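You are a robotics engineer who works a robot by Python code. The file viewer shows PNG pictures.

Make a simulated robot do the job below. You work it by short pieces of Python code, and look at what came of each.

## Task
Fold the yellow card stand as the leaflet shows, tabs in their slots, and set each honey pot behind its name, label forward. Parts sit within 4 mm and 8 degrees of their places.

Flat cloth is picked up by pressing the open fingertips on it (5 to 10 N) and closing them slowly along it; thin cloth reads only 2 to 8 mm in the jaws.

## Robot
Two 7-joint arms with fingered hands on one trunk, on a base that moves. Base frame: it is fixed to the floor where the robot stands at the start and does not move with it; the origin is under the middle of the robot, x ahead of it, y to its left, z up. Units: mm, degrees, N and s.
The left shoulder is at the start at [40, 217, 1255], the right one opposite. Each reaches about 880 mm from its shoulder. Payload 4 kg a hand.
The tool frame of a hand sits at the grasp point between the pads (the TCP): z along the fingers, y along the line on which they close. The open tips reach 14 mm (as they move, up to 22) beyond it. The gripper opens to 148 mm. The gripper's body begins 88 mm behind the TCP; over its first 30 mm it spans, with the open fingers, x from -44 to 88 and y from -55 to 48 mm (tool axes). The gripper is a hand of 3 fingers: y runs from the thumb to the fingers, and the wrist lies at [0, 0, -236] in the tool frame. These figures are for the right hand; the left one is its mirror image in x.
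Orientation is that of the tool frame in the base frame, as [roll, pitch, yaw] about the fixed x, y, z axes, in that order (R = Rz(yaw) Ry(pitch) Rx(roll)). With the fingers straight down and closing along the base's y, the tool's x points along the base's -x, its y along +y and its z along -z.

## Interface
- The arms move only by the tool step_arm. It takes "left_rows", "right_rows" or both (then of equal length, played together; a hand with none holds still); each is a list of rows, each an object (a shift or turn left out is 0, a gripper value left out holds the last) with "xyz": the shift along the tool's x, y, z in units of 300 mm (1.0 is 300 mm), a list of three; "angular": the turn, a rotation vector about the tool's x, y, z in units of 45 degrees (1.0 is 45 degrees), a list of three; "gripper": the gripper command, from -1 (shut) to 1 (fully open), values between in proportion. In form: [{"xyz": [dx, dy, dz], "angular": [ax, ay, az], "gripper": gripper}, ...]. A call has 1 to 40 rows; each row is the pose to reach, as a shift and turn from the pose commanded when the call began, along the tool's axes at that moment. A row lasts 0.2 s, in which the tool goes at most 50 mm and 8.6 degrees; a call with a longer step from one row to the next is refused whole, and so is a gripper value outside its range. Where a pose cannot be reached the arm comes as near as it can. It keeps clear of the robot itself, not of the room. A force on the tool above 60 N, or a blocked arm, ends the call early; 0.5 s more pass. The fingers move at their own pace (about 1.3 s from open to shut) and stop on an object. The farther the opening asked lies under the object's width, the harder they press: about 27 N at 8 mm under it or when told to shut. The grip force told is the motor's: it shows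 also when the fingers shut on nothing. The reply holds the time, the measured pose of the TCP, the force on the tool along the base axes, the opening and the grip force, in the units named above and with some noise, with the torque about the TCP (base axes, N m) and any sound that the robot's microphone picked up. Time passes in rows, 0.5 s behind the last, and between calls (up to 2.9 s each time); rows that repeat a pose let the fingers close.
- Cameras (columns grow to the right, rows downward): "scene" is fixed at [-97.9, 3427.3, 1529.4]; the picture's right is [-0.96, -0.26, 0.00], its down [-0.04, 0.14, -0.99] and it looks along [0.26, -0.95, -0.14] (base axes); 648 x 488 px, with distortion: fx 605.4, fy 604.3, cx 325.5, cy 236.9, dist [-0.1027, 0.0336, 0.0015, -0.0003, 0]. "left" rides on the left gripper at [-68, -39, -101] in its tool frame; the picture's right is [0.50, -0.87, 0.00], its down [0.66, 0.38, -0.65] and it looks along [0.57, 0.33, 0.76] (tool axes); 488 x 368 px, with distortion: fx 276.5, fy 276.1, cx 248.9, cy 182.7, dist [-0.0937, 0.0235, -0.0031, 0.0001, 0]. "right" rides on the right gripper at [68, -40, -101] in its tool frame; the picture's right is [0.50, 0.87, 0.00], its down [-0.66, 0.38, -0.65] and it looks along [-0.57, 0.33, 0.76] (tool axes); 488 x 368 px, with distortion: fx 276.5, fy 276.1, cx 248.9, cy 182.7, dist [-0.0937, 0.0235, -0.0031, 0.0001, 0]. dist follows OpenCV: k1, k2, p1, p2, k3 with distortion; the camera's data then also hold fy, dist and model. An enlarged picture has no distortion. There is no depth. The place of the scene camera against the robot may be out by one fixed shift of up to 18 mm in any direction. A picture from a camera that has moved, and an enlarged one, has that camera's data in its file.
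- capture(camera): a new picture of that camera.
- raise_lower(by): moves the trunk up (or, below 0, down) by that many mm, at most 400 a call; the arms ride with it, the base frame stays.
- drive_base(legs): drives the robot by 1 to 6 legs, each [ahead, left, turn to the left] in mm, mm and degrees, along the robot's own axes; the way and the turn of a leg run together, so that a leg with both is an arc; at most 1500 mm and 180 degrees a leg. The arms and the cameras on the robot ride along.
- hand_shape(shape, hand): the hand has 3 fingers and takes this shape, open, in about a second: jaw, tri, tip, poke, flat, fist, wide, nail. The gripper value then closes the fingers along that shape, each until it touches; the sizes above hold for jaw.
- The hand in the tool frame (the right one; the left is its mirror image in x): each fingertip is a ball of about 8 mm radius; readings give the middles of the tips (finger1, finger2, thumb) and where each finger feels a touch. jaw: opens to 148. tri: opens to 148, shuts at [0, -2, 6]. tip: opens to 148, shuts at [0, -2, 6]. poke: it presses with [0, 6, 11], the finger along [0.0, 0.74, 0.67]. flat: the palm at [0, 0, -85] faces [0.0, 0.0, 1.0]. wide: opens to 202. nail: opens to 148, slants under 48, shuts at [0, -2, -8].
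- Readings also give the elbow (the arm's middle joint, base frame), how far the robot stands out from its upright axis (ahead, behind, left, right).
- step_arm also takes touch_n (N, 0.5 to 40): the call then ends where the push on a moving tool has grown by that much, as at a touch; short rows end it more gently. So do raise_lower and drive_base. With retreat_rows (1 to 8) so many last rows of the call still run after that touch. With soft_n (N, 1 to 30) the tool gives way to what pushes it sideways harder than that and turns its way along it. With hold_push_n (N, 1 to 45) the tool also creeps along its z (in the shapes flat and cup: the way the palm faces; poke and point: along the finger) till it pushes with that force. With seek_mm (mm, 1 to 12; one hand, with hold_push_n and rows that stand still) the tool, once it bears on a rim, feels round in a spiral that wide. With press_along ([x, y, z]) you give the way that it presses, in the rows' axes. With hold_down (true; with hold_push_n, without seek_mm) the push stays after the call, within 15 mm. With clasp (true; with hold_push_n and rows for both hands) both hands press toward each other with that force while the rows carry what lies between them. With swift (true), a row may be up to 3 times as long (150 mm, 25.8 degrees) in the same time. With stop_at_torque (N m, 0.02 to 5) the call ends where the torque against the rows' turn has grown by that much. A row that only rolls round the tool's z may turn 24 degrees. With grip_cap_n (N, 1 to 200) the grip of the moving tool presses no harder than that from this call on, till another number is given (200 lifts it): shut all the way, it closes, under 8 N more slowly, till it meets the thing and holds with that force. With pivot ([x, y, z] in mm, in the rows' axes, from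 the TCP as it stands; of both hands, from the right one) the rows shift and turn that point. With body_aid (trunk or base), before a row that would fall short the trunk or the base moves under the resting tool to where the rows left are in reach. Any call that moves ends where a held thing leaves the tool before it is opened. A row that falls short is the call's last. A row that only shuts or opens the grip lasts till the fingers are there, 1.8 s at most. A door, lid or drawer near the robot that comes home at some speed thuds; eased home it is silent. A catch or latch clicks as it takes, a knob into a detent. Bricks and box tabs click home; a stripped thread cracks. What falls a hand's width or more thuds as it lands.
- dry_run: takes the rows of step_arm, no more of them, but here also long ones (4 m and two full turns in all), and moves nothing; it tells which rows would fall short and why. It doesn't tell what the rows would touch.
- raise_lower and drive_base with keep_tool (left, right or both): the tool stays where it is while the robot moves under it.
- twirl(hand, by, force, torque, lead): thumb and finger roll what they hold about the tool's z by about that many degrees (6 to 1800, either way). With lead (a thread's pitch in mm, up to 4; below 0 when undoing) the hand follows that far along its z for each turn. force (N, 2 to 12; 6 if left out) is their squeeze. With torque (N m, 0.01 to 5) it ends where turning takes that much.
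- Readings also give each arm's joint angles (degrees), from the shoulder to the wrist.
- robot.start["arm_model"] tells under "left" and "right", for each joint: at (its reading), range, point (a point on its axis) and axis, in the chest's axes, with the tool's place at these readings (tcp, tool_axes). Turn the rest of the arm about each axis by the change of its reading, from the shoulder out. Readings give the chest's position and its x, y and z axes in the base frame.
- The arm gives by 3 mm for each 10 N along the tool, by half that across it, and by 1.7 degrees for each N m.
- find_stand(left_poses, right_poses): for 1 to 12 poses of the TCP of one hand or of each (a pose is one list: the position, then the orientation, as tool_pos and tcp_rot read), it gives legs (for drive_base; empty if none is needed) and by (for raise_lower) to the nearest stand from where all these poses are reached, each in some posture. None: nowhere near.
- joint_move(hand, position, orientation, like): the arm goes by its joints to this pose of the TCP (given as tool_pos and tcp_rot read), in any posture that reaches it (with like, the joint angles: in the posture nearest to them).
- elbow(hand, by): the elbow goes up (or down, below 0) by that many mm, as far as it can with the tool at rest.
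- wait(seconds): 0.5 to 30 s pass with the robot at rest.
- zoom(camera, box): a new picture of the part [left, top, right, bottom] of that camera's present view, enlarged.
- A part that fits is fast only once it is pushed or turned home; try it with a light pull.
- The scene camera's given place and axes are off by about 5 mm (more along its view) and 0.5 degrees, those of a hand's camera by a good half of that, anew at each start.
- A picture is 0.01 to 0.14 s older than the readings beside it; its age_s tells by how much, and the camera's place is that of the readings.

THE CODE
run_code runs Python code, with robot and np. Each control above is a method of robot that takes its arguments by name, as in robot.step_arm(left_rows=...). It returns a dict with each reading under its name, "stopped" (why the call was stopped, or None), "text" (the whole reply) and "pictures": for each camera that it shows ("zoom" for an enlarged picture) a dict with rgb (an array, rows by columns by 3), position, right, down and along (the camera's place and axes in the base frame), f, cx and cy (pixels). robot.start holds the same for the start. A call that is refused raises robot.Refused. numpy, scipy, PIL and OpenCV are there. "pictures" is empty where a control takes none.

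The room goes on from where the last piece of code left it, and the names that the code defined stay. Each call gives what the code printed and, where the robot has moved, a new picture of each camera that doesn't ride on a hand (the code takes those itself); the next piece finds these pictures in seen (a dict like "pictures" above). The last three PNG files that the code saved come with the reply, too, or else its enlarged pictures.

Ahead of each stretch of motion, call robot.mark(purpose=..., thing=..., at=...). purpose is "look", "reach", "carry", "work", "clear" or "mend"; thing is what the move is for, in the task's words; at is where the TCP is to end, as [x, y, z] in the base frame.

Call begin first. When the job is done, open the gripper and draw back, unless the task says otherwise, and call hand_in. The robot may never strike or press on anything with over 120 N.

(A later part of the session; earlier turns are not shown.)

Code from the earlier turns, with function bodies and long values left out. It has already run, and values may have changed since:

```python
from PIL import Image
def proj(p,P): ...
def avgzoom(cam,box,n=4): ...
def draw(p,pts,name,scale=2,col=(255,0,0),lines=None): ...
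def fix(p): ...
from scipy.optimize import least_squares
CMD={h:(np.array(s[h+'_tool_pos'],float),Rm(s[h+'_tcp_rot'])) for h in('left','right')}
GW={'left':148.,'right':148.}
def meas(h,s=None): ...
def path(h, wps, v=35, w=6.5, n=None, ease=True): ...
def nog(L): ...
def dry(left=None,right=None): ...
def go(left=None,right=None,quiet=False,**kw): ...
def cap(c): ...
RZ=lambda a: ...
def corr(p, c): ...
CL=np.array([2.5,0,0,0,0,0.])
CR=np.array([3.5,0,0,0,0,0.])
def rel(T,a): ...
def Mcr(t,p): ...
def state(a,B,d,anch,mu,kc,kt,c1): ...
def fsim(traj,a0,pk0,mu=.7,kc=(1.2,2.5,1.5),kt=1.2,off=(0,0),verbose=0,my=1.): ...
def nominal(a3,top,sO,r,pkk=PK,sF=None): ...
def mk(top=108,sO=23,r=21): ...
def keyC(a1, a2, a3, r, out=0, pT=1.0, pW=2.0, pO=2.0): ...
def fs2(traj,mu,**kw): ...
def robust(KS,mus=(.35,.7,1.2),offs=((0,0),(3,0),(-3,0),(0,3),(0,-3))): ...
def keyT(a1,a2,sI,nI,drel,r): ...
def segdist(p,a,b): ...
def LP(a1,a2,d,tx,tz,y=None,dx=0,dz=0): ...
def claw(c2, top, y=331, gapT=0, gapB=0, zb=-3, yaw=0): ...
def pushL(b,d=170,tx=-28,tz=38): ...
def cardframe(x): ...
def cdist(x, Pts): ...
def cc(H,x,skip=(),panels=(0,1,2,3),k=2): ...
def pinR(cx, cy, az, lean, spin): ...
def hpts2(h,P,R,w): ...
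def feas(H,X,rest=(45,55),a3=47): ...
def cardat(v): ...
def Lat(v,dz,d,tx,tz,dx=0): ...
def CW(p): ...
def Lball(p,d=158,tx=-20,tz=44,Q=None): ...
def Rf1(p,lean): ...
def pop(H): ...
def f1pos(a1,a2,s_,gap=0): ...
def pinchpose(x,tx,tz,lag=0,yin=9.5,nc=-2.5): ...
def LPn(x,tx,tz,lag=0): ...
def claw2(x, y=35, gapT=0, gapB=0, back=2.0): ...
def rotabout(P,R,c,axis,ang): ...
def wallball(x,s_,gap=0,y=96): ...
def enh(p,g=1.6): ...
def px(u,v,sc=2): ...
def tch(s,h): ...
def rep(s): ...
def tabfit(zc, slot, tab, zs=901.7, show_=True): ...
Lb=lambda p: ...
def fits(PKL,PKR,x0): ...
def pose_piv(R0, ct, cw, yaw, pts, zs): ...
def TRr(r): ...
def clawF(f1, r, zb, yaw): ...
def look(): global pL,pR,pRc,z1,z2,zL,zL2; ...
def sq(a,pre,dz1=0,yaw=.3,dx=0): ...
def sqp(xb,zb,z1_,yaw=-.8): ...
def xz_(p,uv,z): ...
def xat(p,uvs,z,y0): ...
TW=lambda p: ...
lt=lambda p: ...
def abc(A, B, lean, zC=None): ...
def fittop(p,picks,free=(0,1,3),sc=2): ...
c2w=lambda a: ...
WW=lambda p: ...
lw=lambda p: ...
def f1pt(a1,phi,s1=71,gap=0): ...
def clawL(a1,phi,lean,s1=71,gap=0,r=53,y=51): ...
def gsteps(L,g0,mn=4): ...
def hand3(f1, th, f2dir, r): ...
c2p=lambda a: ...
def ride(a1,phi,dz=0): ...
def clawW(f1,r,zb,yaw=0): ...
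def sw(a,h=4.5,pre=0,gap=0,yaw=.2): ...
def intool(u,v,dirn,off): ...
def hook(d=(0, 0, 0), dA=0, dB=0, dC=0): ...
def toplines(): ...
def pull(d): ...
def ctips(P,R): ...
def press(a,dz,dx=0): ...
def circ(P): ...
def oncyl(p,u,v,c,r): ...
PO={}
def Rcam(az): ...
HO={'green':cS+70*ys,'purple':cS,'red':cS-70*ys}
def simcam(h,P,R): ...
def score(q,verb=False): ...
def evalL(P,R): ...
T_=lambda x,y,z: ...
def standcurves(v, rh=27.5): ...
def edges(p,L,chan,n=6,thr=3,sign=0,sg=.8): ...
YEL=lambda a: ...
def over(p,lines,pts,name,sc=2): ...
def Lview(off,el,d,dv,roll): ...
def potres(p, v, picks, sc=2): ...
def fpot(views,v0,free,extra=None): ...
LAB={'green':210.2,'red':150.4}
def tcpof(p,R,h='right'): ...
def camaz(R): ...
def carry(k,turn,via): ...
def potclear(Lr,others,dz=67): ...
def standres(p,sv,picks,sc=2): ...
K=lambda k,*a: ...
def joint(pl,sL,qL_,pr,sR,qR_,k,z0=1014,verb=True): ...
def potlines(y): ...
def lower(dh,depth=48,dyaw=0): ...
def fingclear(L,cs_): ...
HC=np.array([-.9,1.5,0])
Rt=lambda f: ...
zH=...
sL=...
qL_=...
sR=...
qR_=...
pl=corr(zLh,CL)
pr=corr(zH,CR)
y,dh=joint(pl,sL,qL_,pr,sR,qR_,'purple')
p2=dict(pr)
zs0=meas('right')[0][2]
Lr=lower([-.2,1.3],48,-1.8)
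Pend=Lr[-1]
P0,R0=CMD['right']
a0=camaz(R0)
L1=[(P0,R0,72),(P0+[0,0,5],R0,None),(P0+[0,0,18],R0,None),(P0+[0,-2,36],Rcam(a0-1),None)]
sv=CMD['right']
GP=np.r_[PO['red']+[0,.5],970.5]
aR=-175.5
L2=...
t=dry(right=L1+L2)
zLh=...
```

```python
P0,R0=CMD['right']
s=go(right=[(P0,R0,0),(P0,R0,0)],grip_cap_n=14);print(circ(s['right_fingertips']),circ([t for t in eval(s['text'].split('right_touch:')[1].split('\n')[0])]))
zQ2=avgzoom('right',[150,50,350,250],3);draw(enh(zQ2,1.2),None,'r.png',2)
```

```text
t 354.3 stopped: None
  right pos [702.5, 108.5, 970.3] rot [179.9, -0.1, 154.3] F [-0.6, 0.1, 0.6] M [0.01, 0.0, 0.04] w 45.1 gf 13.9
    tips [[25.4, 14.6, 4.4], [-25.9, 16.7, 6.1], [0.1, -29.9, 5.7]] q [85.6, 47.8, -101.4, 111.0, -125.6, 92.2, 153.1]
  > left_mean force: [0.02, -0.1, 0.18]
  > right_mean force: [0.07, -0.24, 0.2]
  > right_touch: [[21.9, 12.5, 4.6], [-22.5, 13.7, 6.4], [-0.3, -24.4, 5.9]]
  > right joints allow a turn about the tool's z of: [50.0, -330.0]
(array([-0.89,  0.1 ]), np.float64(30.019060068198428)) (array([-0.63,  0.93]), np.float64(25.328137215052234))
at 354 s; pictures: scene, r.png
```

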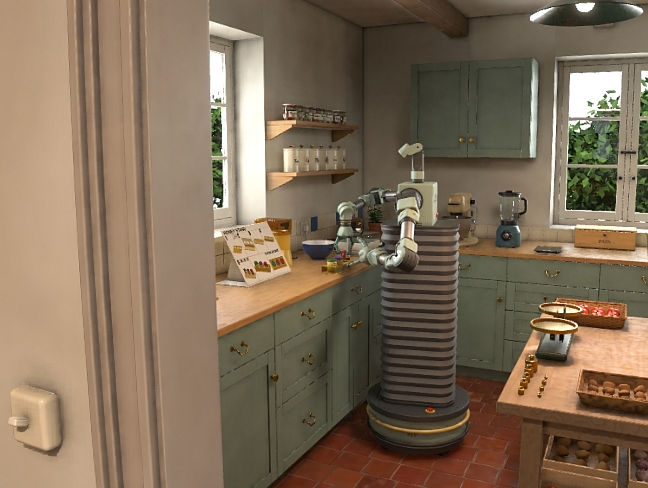

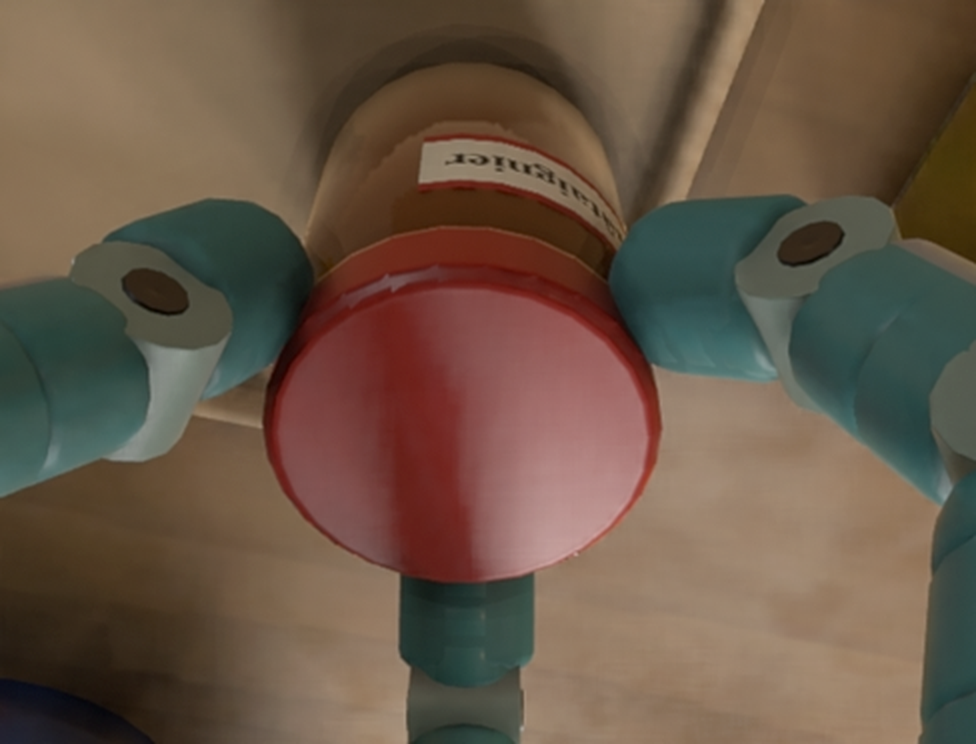

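```python
zq=corr(zQ2,CR);P,R=meas('right')
pk6=K('top',(264,420),(277,487),(322,540),(391,573),(461,582),(536,571),(603,535),(648,482),(661,420))+K('low',(466,226),(396,237),(536,238))+K('side',(310,215),(322,183),(626,215),(615,178))+K('bot',(463,62),(403,76),(528,75))
v,r=fpot([(zq,pk6)],[*PO['red'],972,25.3,25.4,8.1,70],(0,1,2));e=[oncyl(zq,*px(*a),v[:2],25.5) for a in((423,140),(418,191))];print(v.round(1),e)
LAB['red']=np.mean([a[0] for a in e])-45.3;OFF=(-.4,.6);HC=np.array([-1.,2.4,0])
P0,R0=CMD['right'];turn=166.5-LAB['red'];print(LAB['red'],turn);Rt=lambda f:RZ(turn*f)@R0;E=HO['red']+HC+[0,0,1012]-Rt(1)@np.array([*OFF,0])
wp=[(P0+[0,0,22],Rt(.05)),(np.array([701,122,1020.]),Rt(.3)),(np.array([693,175,1030.]),Rt(.65)),(E+[1,-9,11],Rt(.95)),(E,Rt(1))]
Lr=nog(path('right',wp,v=17));print(len(Lr),E.round(1),potclear(Lr,[HO['purple']]),fingclear(Lr,[HO['purple']]),[np.round(a[0]).tolist() for a in Lr])
t=dry(right=Lr)
if t.startswith('every') and 10<turn<20:
    robot.mark(purpose='carry',thing='honey pot Châtaignier (red)',at=[float(E[0]),float(E[1]),967.])
    s=go(right=Lr+[Lr[-1]]*2);print((CMD['right'][0]-meas('right')[0]).round(1),camaz(meas('right')[1]))
    zH=avgzoom('right',[130,20,370,250],3);draw(enh(zH,1.2),None,'r.png',2)
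    zLh=avgzoom('left',[200,10,340,130],3);draw(enh(zLh,1.3),None,'a.png',2)
```

```text
[701.  109.6 973.7  25.3  25.4   8.1  70. ] [(196.8, 938.7, np.True_), (196.6, 954.9, np.True_)]
151.39999999999998 15.100000000000023
13 [ 682.6  230.3 1012. ] 17.5 37.8 [[704.0, 108.0, 981.0], [704.0, 108.0, 992.0], [703.0, 111.0, 1004.0], [702.0, 118.0, 1017.0], [700.0, 128.0, 1023.0], [698.0, 142.0, 1027.0], [695.0, 160.0, 1029.0], [693.0, 176.0, 1030.0], [690.0, 191.0, 1029.0], [687.0, 205.0, 1027.0], [684.0, 216.0, 1025.0], [683.0, 224.0, 1021.0], [683.0, 230.0, 1012.0]]
every row is in reach
right fingertips at the last pose, as now bent (base frame): [[660.0, 250.0, 1008.0], [711.0, 241.0, 1007.0], [677.0, 201.0, 1007.0]]
t 358.1 stopped: None
  right pos [682.6, 230.8, 1012.0] rot [179.5, -0.1, 169.1] F [-1.2, -0.4, -1.8] M [0.02, 0.02, -0.02] w 44.7 gf 13.9
    tips [[24.5, 15.4, 5.4], [-26.7, 15.2, 5.4], [0.1, -29.9, 5.7]] q [90.3, 31.9, -99.6, 114.6, -123.3, 97.0, 154.9]
  > left_mean force: [0.06, 0.09, 0.11]
  > right_mean force: [-0.19, -0.02, -2.13]
  > right_touch: [[21.6, 11.6, 4.7], [-21.6, 12.1, 5.8], [0.6, -24.7, 6.0]]
  > right joints allow a turn about the tool's z of: [50.0, -330.0]
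[-0.  -0.5  0. ] -160.43559470012457
at 358 s; pictures: scene, r.png, a.png
```

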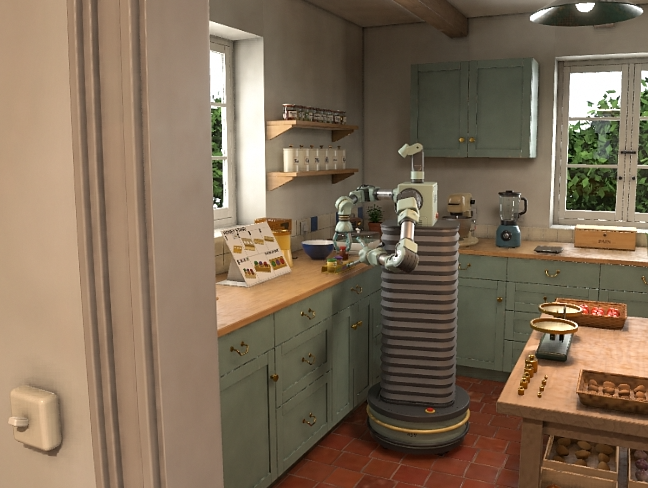

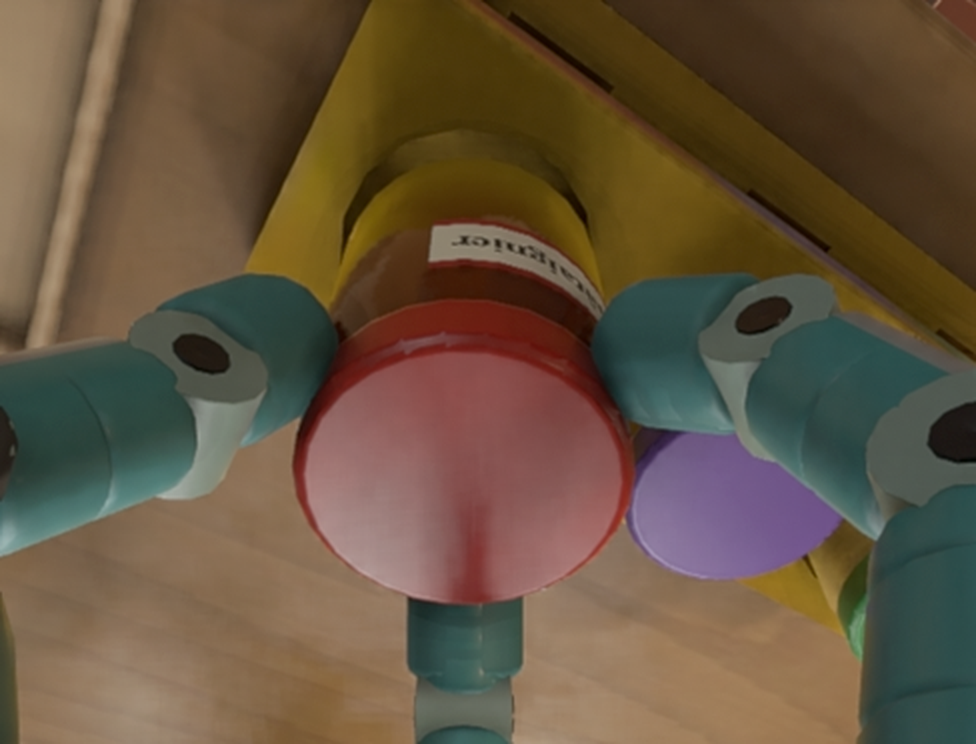

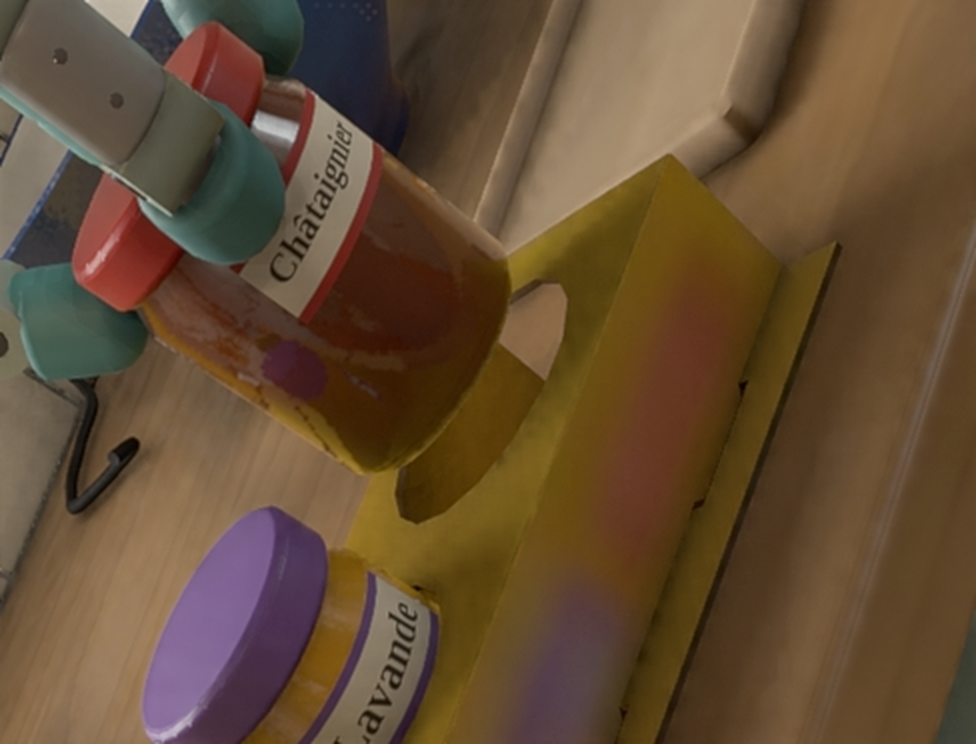

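```python
sL=K('hR',(396,495),(400,517),(416,523),(443,510),(480,478),(517,430),(546,378),(564,330),(567,298),(558,283),(538,281))+K('c3+tR',(668,154))+K('c3',(600,335),(525,535),(455,735))+K('tR',(510,256))+K('c2',(345,545),(370,478))
qL_=K('side',(400,165),(480,228),(190,360),(320,447))+K('bot',(508,310),(480,380),(430,445))+K('top',(166,62),(103,175),(80,235))+K('low',(263,80),(250,125),(170,278),(150,298))
sR=K('hR',(343,225),(360,182),(390,152),(430,132),(475,128),(520,142),(560,172),(586,212))+K('tR',(370,0),(247,265),(310,128))+K('c2',(750,585),(840,632))+K('c3',(462,0),(700,172))
qR_=K('top',(292,465),(303,520),(342,565),(404,595),(464,604),(529,594),(584,563),(622,516),(634,465))+K('low',(466,298),(404,309),(534,313))+K('side',(338,280),(348,243),(603,282),(595,247))+K('bot',(470,159),(415,171),(530,173))
pl=corr(zLh,CL);pr=corr(zH,CR);y,dh=joint(pl,sL,qL_,pr,sR,qR_,'red')
p2=dict(pr);p2['position']=pr['position']+y[7:10]
print('label',[oncyl(pl,*px(*a),y[4:6],25.6) for a in((306,324),(233,267))],[oncyl(p2,*px(*a),y[4:6],25.6) for a in((433,224),(428,266))],'front',180+y[3])
over(pl,list(standcurves(y[:4]).values())+potlines(y),[],'a.png');over(p2,list(standcurves(y[:4]).values())+potlines(y),[],'r.png')
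```

```text
stand [700.  297.5 936.8 -13. ] pot [ 683.4  229.7 1018.8] Rcam shift [ 4.3 -1.3  3.6] shape [24.6 25.4 12.  72.4] rms 0.47 hole - pot [ 0.8 -0.4] bottom over top 9.6
label [(120.3, 982.1, np.True_), (121.8, 998.4, np.True_)] [(210.3, 982.2, np.True_), (210.5, 997.8, np.True_)] front 166.95499653334033
at 358 s; pictures: a.png, r.png
```

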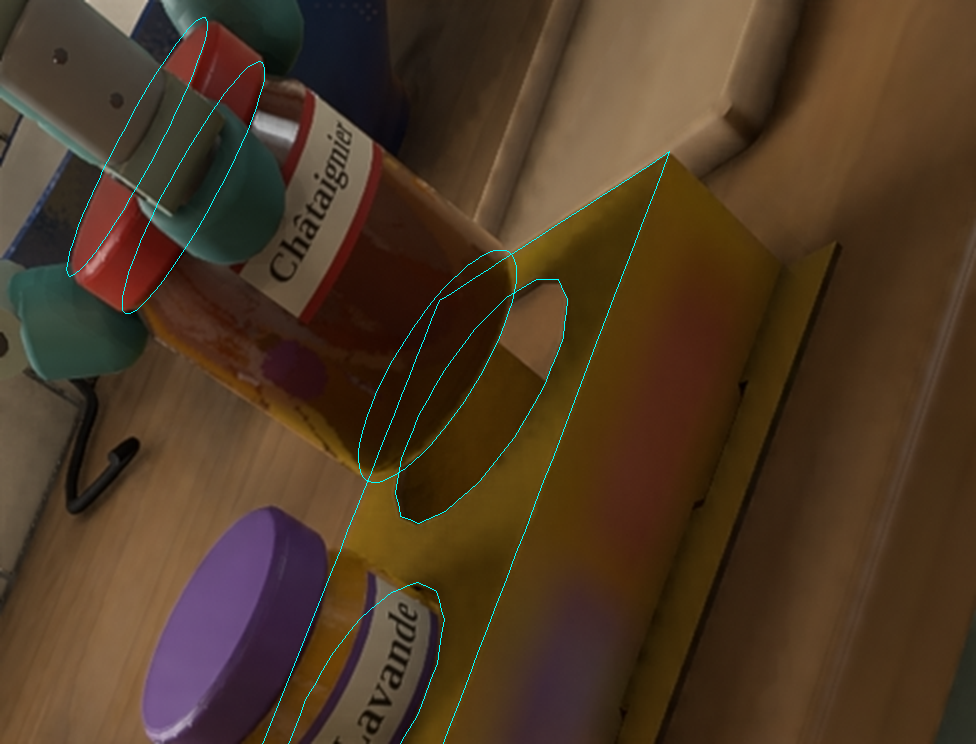

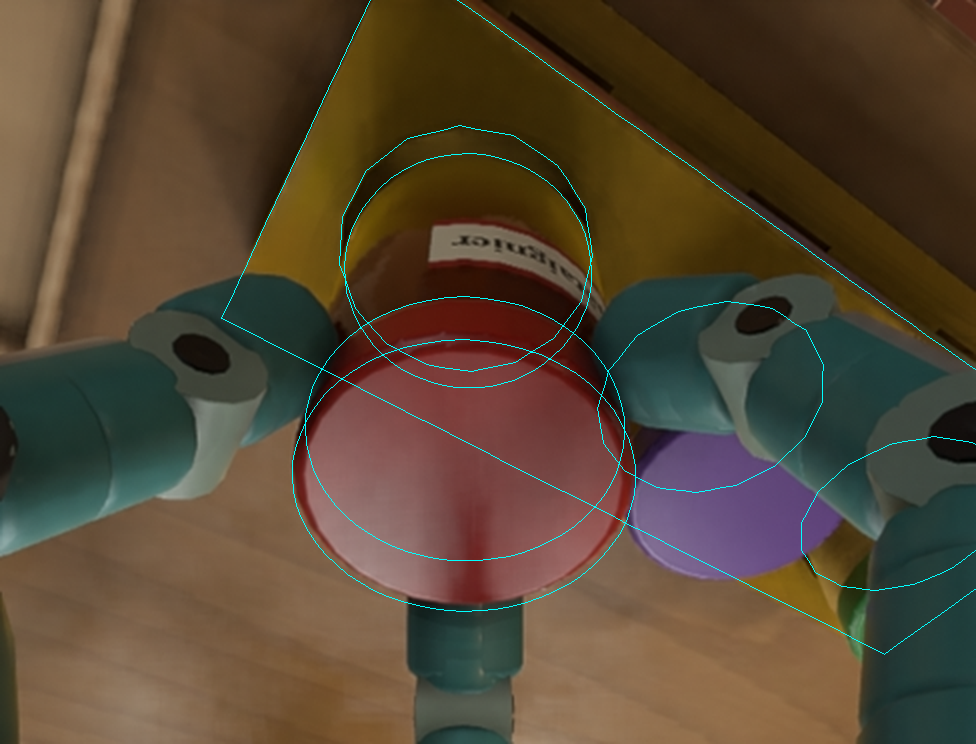

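```python
zs0=meas('right')[0][2];Lr=lower([.8,-.5],48,.7);Pend=Lr[-1]
s=go(right=Lr,touch_n=3);print(zs0-meas('right')[0][2])
zLh=avgzoom('left',[200,20,360,160],3);draw(enh(zLh,1.3),None,'a.png',2)
```

```text
t 361.9 stopped: stopped in row 15 (right hand): the force on the tool changed by as much as was asked; the commanded pose now lies on the row's line, as far along as the tool got
  right pos [683.2, 230.9, 966.7] rot [-179.9, -0.2, 169.9] F [-1.0, -1.0, -1.4] M [0.01, 0.02, -0.01] w 44.7 gf 13.7
    tips [[24.5, 15.4, 5.4], [-26.7, 15.2, 5.4], [0.1, -29.9, 5.7]] q [85.4, 31.0, -101.7, 112.2, -127.3, 93.9, 154.9]
  > right_touch: [[20.8, 12.4, 4.9], [-22.4, 13.6, 5.7], [0.3, -24.5, 6.3]]
  > right joints allow a turn about the tool's z of: [40.0, -340.0]
  > stopped in row 15 (right hand): the force on the tool changed by as much as was asked; the commanded pose now lies on the row's line, as far along as the tool got
45.299999999999955
at 362 s; pictures: scene, a.png
```

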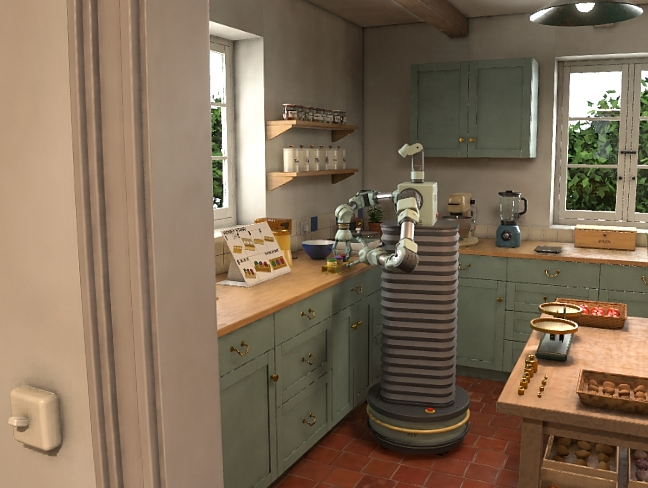

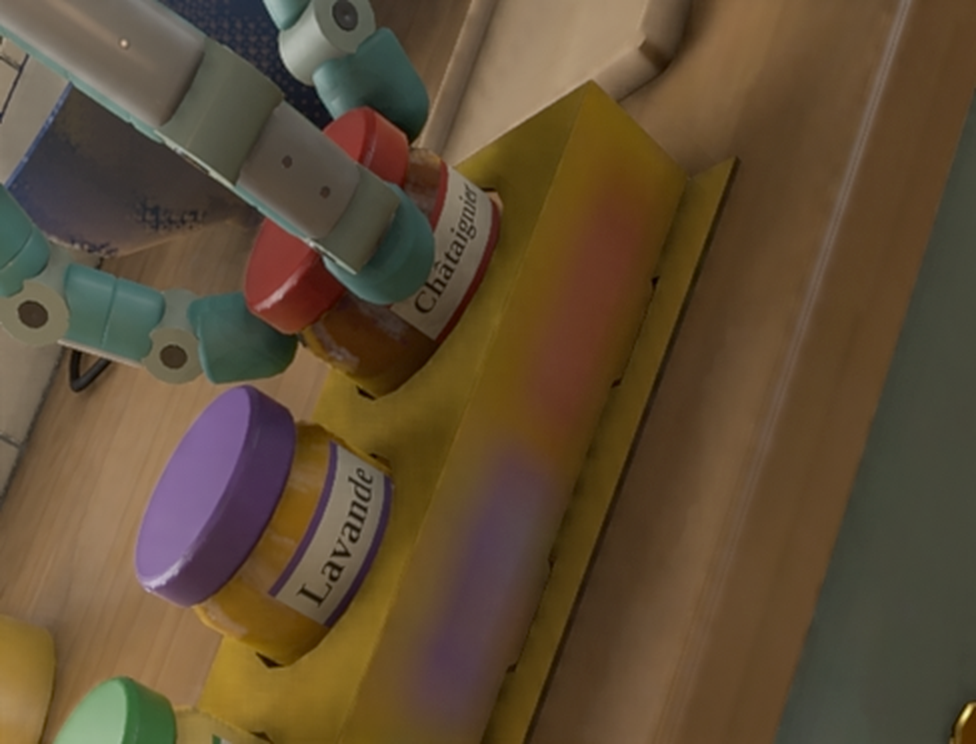

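```python
CMD['right']=(np.array([683.3,230.2,966.3]),Pend[1]);P0,R0=CMD['right'];a0=camaz(R0)
L1=[(P0,R0,72),(P0+[0,0,5],R0,None),(P0+[0,0,18],R0,None),(P0+[0,-1,38],R0,None)]
sv=CMD['right'];gw=GW['right'];CMD['right']=L1[-1][:2];GW['right']=72
Eend=np.array([610,110,1095.]);L2=gsteps(path('right',[(P0+[-8,-16,80],Rcam(a0+5),90),(Eend,Rcam(-135),148)],v=26),72);CMD['right']=sv;GW['right']=gw
print(len(L2),fingclear(L1+L2,[HO['purple']+HC,HO['red']+HC]));t=dry(right=L1+L2)
if t.startswith('every'):
    robot.mark(purpose='clear',thing='honey pot Châtaignier (red)',at=[float(a) for a in Eend])
    s=go(right=L1+L2)
    zE=avgzoom('left',[175,20,355,240],4);im=Image.fromarray(enh(zE,1.3)['rgb']).resize((zE['rgb'].shape[1]*2,zE['rgb'].shape[0]*2),Image.LANCZOS);im.save('a.png')
    pR=cap('right');draw(pR,None,'r.png',2);zS=avgzoom('scene',[300,235,372,289],3);draw(zS,None,'b.png',2)
```

```text
9 10.4
every row is in reach
right fingertips at the last pose, as now bent (base frame): [[582.0, 118.0, 1090.0], [632.0, 131.0, 1089.0], [618.0, 80.0, 1089.0]]
t 366.3 stopped: None
  right pos [610.7, 108.7, 1094.7] rot [179.6, -0.3, -165.5] F [0.1, -0.3, 0.0] M [-0.02, 0.0, -0.01] w 147.8 gf 0.1
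    tips [[70.9, 40.5, 5.5], [-71.2, 41.0, 5.7], [0.2, -82.7, 5.9]] q [105.1, 55.1, -101.5, 133.4, -114.6, 102.0, 121.3]
  > right joints allow a turn about the tool's z of: [90.0, -300.0]
at 366 s; pictures: scene, a.png, r.png, b.png
```

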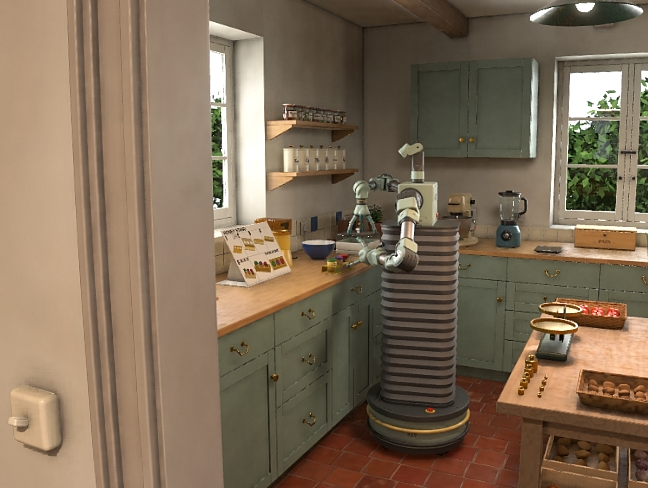

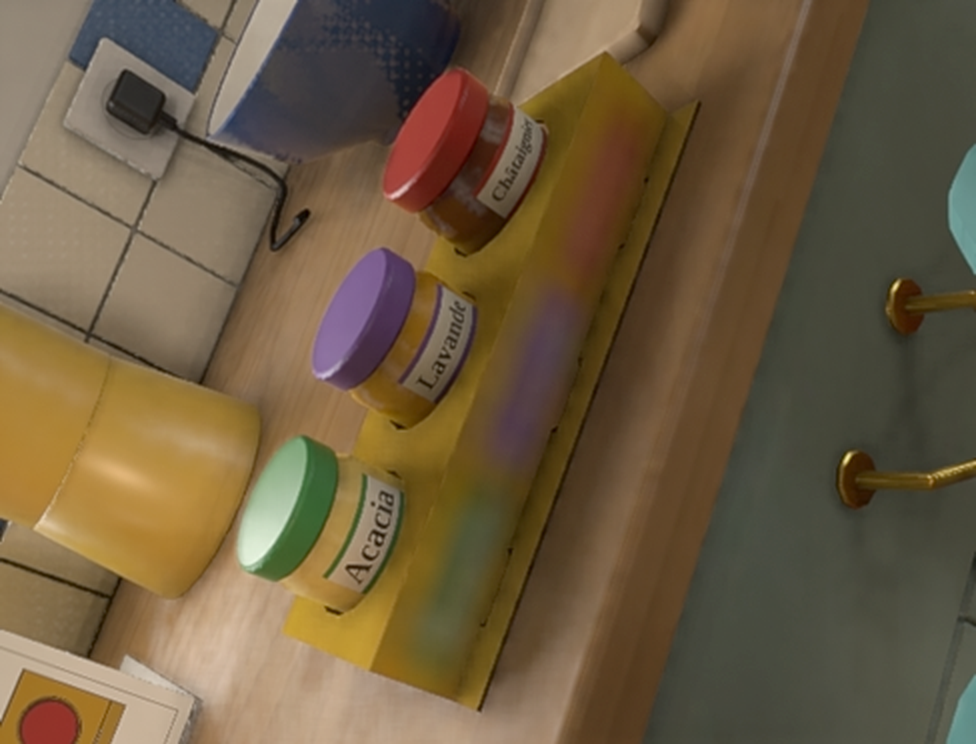

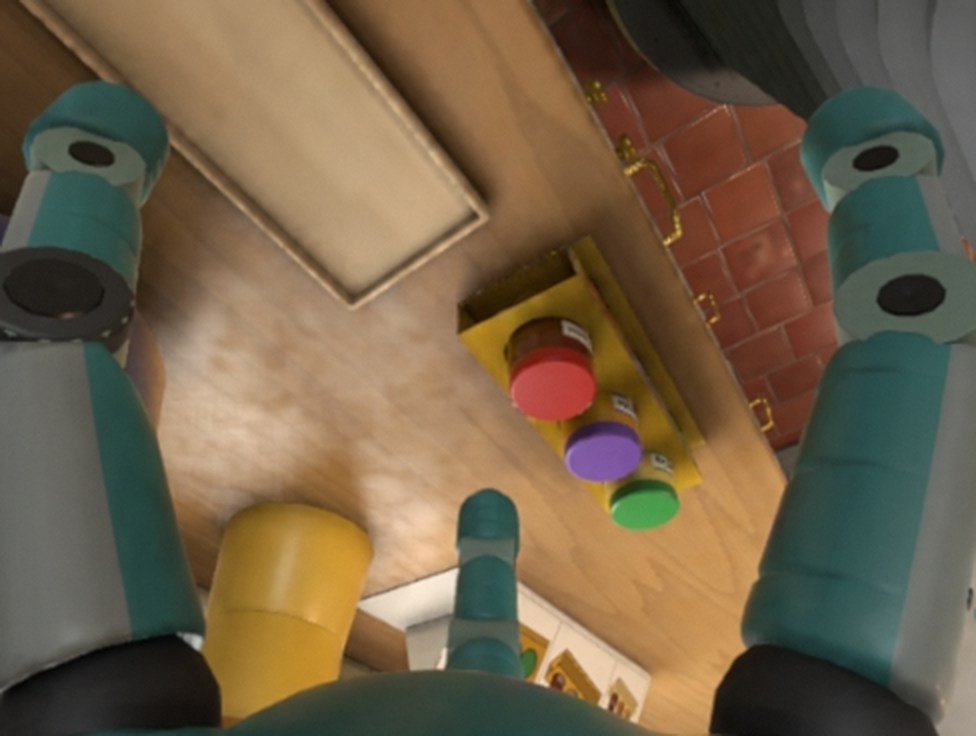

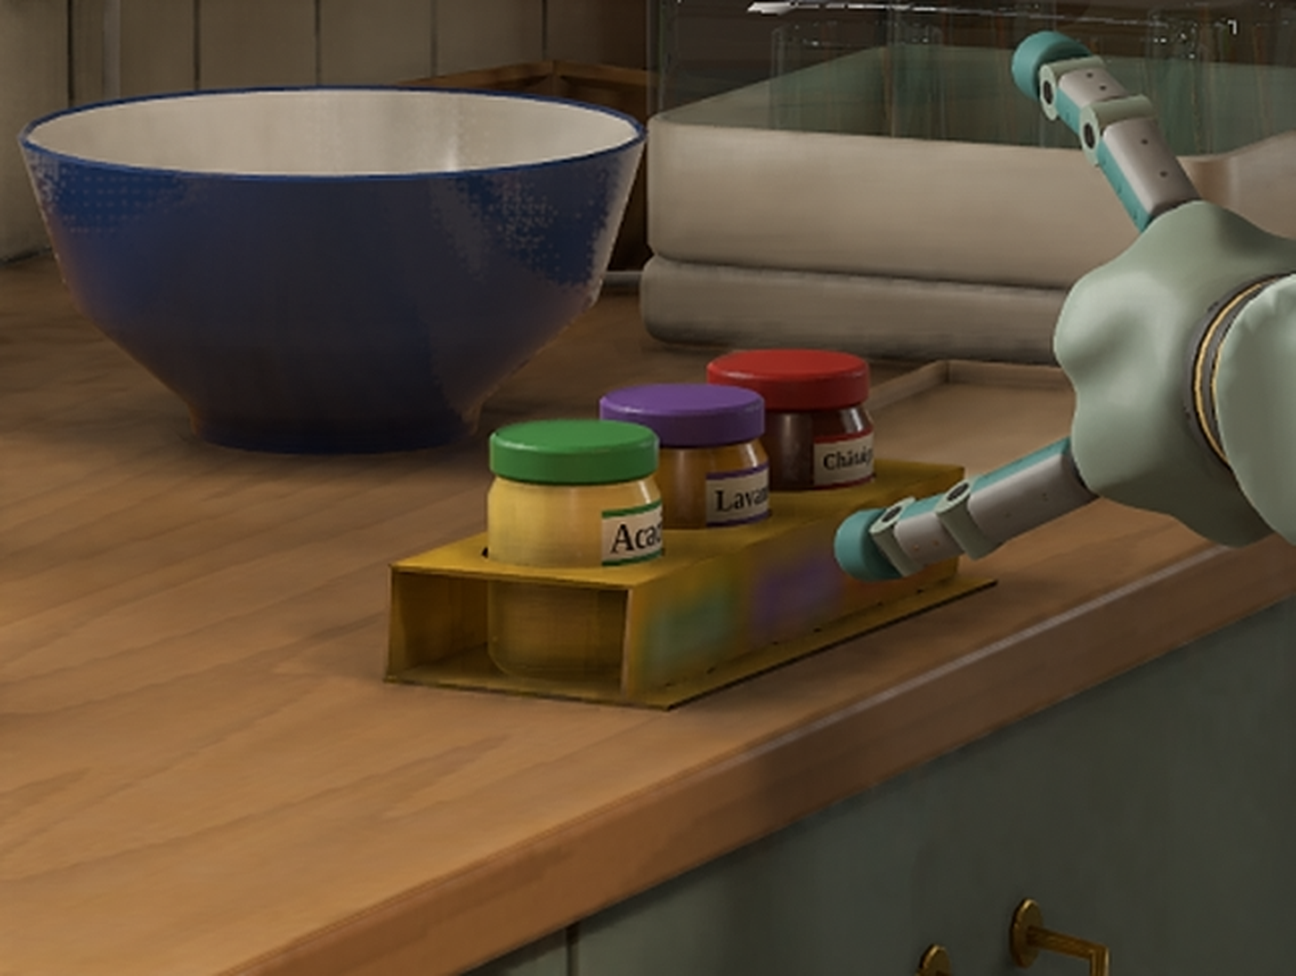

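```python
zRE=avgzoom('right',[205,105,375,275],4);draw(enh(zRE,1.4),None,'r.png',2)
zRE2=avgzoom('right',[220,110,320,185],4);draw(enh(zRE2,1.6),None,'a.png',2)
zS2=avgzoom('scene',[318,252,358,282],4);draw(enh(zS2,1.3),None,'b.png',2)
```

```text
at 366 s; pictures: r.png, a.png, b.png
```

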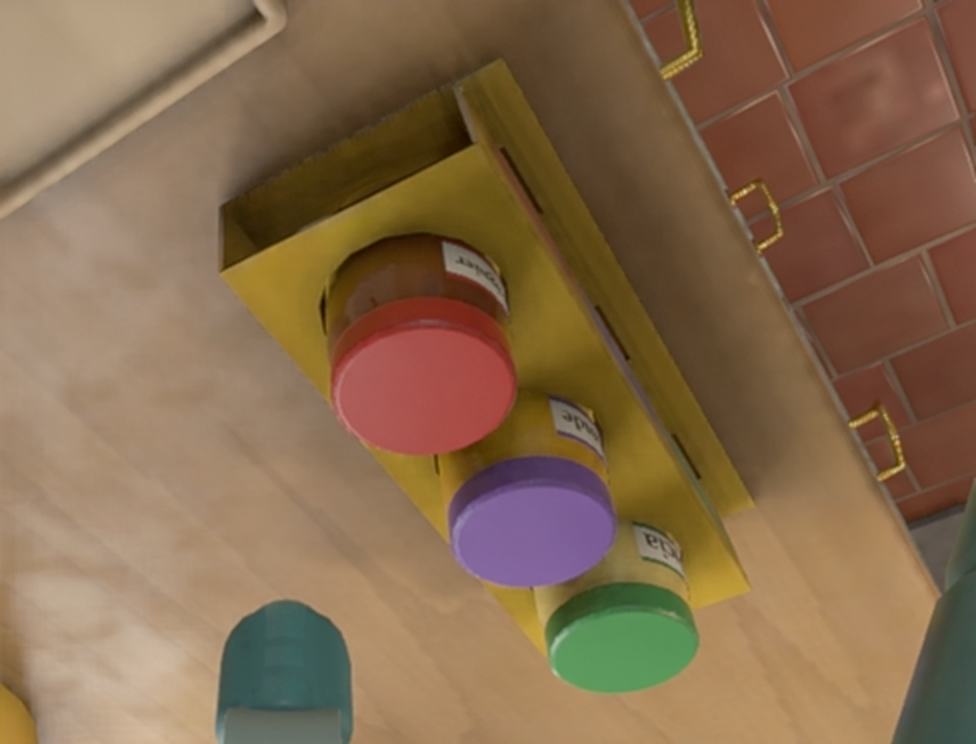

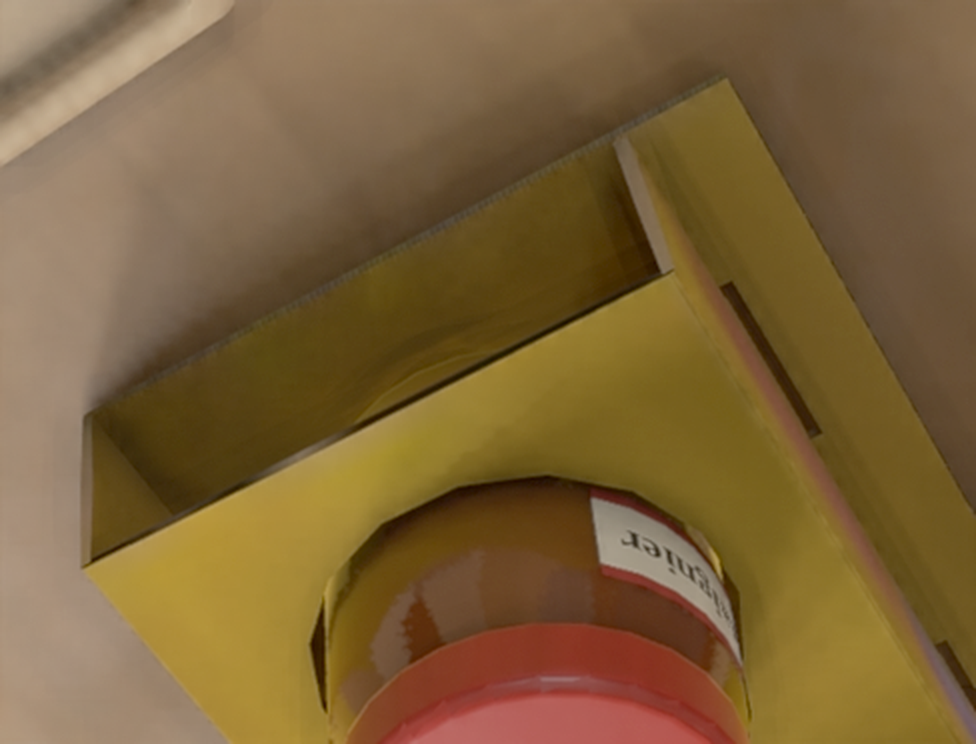

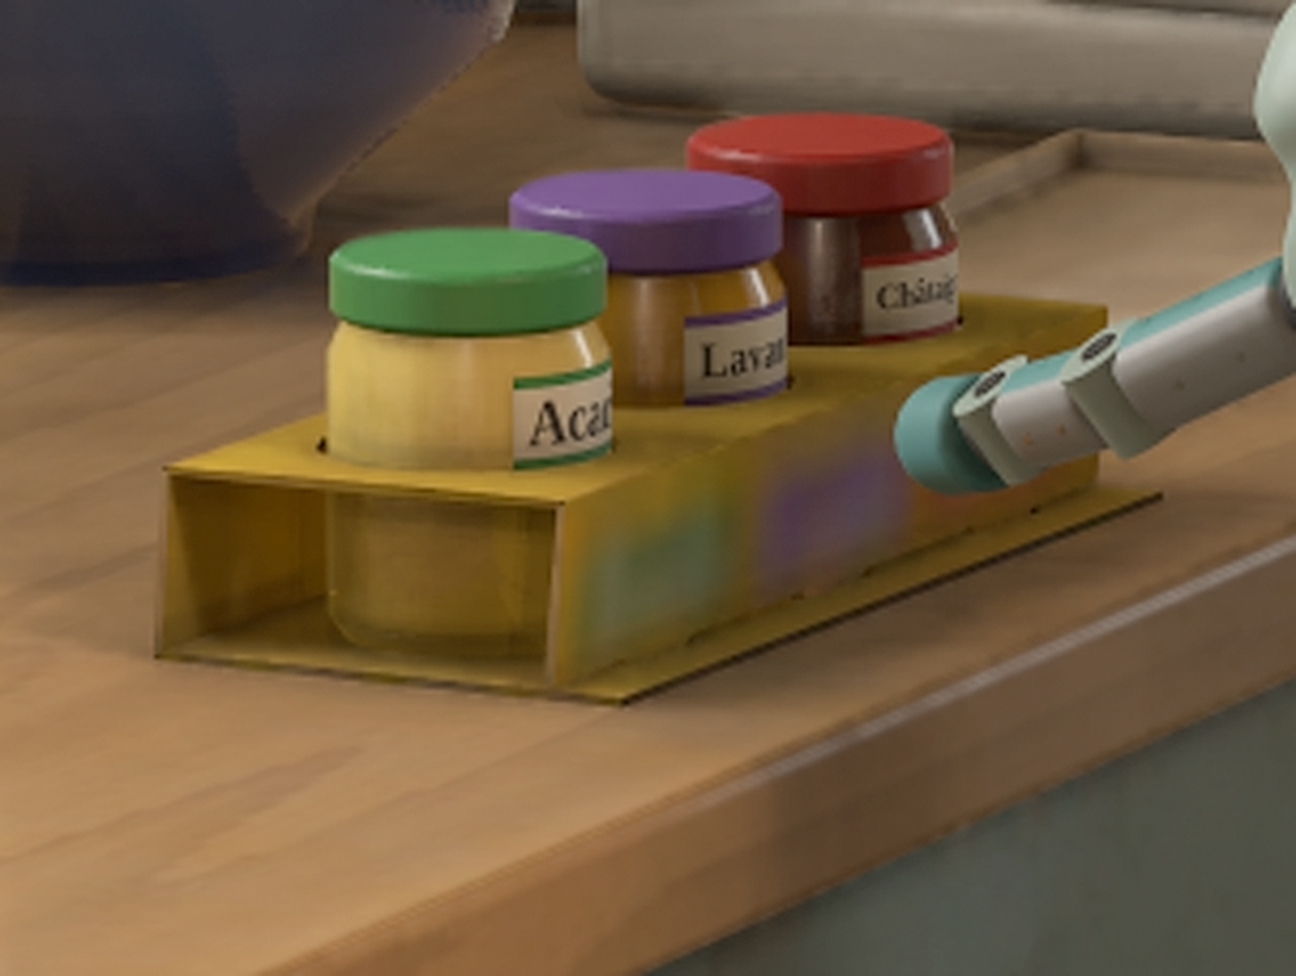

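```python
pRr=corr(zRE,CR);pLl=corr(zE,CL);pSs=fix(zS2)
# corners: name -> pixel (scale 2)
obsR={'c1R':(221,207),'lipR':(501,59),'lipL':(753,505),'c2R':(220,272),'c3R':(478,143),'c3L':(750,590)}
obsL={'c2L':(284,633),'c3L':(370,668),'c3R':(606,53),'lipL':(478,709),'lipR':(697,100)}
obsS={'c1L':(154,656),'c2L':(163,467),'c3L':(566,500),'lipL':(624,700),'c3R':(1107,309),'lipR':(1162,491)}
potR={'red':K('top',(331,390),(345,425),(380,447),(425,454),(470,444),(503,420),(517,385))+K('low',(420,296),(375,307),(470,305)),
'purple':K('top',(448,525),(460,558),(490,579),(532,587),(575,578),(605,556),(618,522))+K('low',(532,457),(490,467),(575,465)),
'green':K('top',(545,635),(553,664),(580,686),(620,693),(660,686),(690,665),(699,640))+K('low',(622,582),(585,590),(660,589))}
potS={'green':K('lside',(329,290),(607,290))+K('side',(327,400),(613,400)),'purple':K('lside',(510,215),(782,225))+K('side',(789,340)),'red':K('lside',(687,165),(952,170))+K('side',(959,285))}
potL={'green':K('top',(237,540),(247,497),(272,455))+K('low',(337,470),(325,520),(297,565))+K('side',(370,468),(310,599)),'purple':K('top',(313,355),(328,310),(355,268))+K('low',(416,280),(403,328),(372,373))+K('side',(450,287),(375,410)),'red':K('top',(383,180),(398,138),(428,92))+K('low',(490,100),(477,145),(445,192))+K('side',(528,116),(445,240))}
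def corners(y):
    x,yy,z,yaw,sh,h,Lb_=y[:7];Q=RZ(yaw);W=lambda a:np.array([x,yy,z])+Q@np.array(a,float);C={}
    for sd,v in(('L',110),('R',-110)):
        C['c1'+sd]=W([41,v,0]);C['lip'+sd]=W([41-Lb_,v,.7]);C['c2'+sd]=W([41+sh,v,h]);C['c3'+sd]=W([-41+sh,v,h])
    return C,W
def f(y):
    C,W=corners(y);r=[];cams=[]
    for p,ob,d in((pRr,obsR,y[14:17]),(pLl,obsL,np.zeros(3)),(pSs,obsS,y[17:20])):
        q=dict(p);q['position']=np.array(p['position'])+d;cams.append(q)
        for k,a in ob.items(): r+=list((proj(q,C[k])[0]-px(*a))*np.linalg.norm(C[k]-q['position'])/q['f'])
    for i,(k,v) in enumerate((('green',70),('purple',0),('red',-70))):
        pv=np.r_[W([y[7+2*i],v+y[8+2*i],y[13]]),24.7,25.5,11.5,72]
        for q,pk in zip(cams,(potR,potL,potS)): r+=list(potres(q,pv,pk[k]))
    f.cams=cams;return np.r_[r,y[14:17]/6,y[17:20]/20]
o=least_squares(f,np.r_[702,297,902,-13.3,-2,35,95,np.zeros(6),71,np.zeros(6)],loss='soft_l1',f_scale=.5);y=o.x;f(y);C,W=corners(y)
print('stand',y[:4].round(1),'top shift',y[4].round(1),'lean',np.degrees(np.arctan2(-y[4],y[5]-1.5)).round(1),'h',y[5].round(1),'pot top',y[13].round(1),'rms',np.sqrt((o.fun**2).mean()).round(2))
eS={'green':(514,420),'purple':(685,360),'red':(863,305)};eR={'green':(636,545),'purple':(552,415),'red':(444,256)}
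for i,(k,v) in enumerate((('green',70),('purple',0),('red',-70))):
    c=W([y[7+2*i],v+y[8+2*i],0]);a=oncyl(f.cams[2],*px(*eS[k]),c[:2],25.6)[0];b=oncyl(f.cams[0],*px(*eR[k]),c[:2],25.6)[0]
    print(k,'against floor',y[7+2*i:9+2*i].round(1),'against hole',round(y[7+2*i]-y[4],1),'label edges',a,b,'off front',round((a+b)/2-180-y[3],1))
```

```text
stand [702.  297.3 901.4 -13.4] top shift -1.2 lean 2.1 h 34.6 pot top 71.5 rms 0.79
green against floor [-1.4  0.6] against hole -0.2 label edges 123.8 214.2 off front 2.4
purple against floor [-1.4  0.2] against hole -0.2 label edges 119.5 211.0 off front -1.3
red against floor [-1.5 -0.4] against hole -0.3 label edges 120.8 210.6 off front -0.9
at 366 s; pictures: none, as the robot has not moved
```

Request:
hand_in()

```text
Handed in.
```

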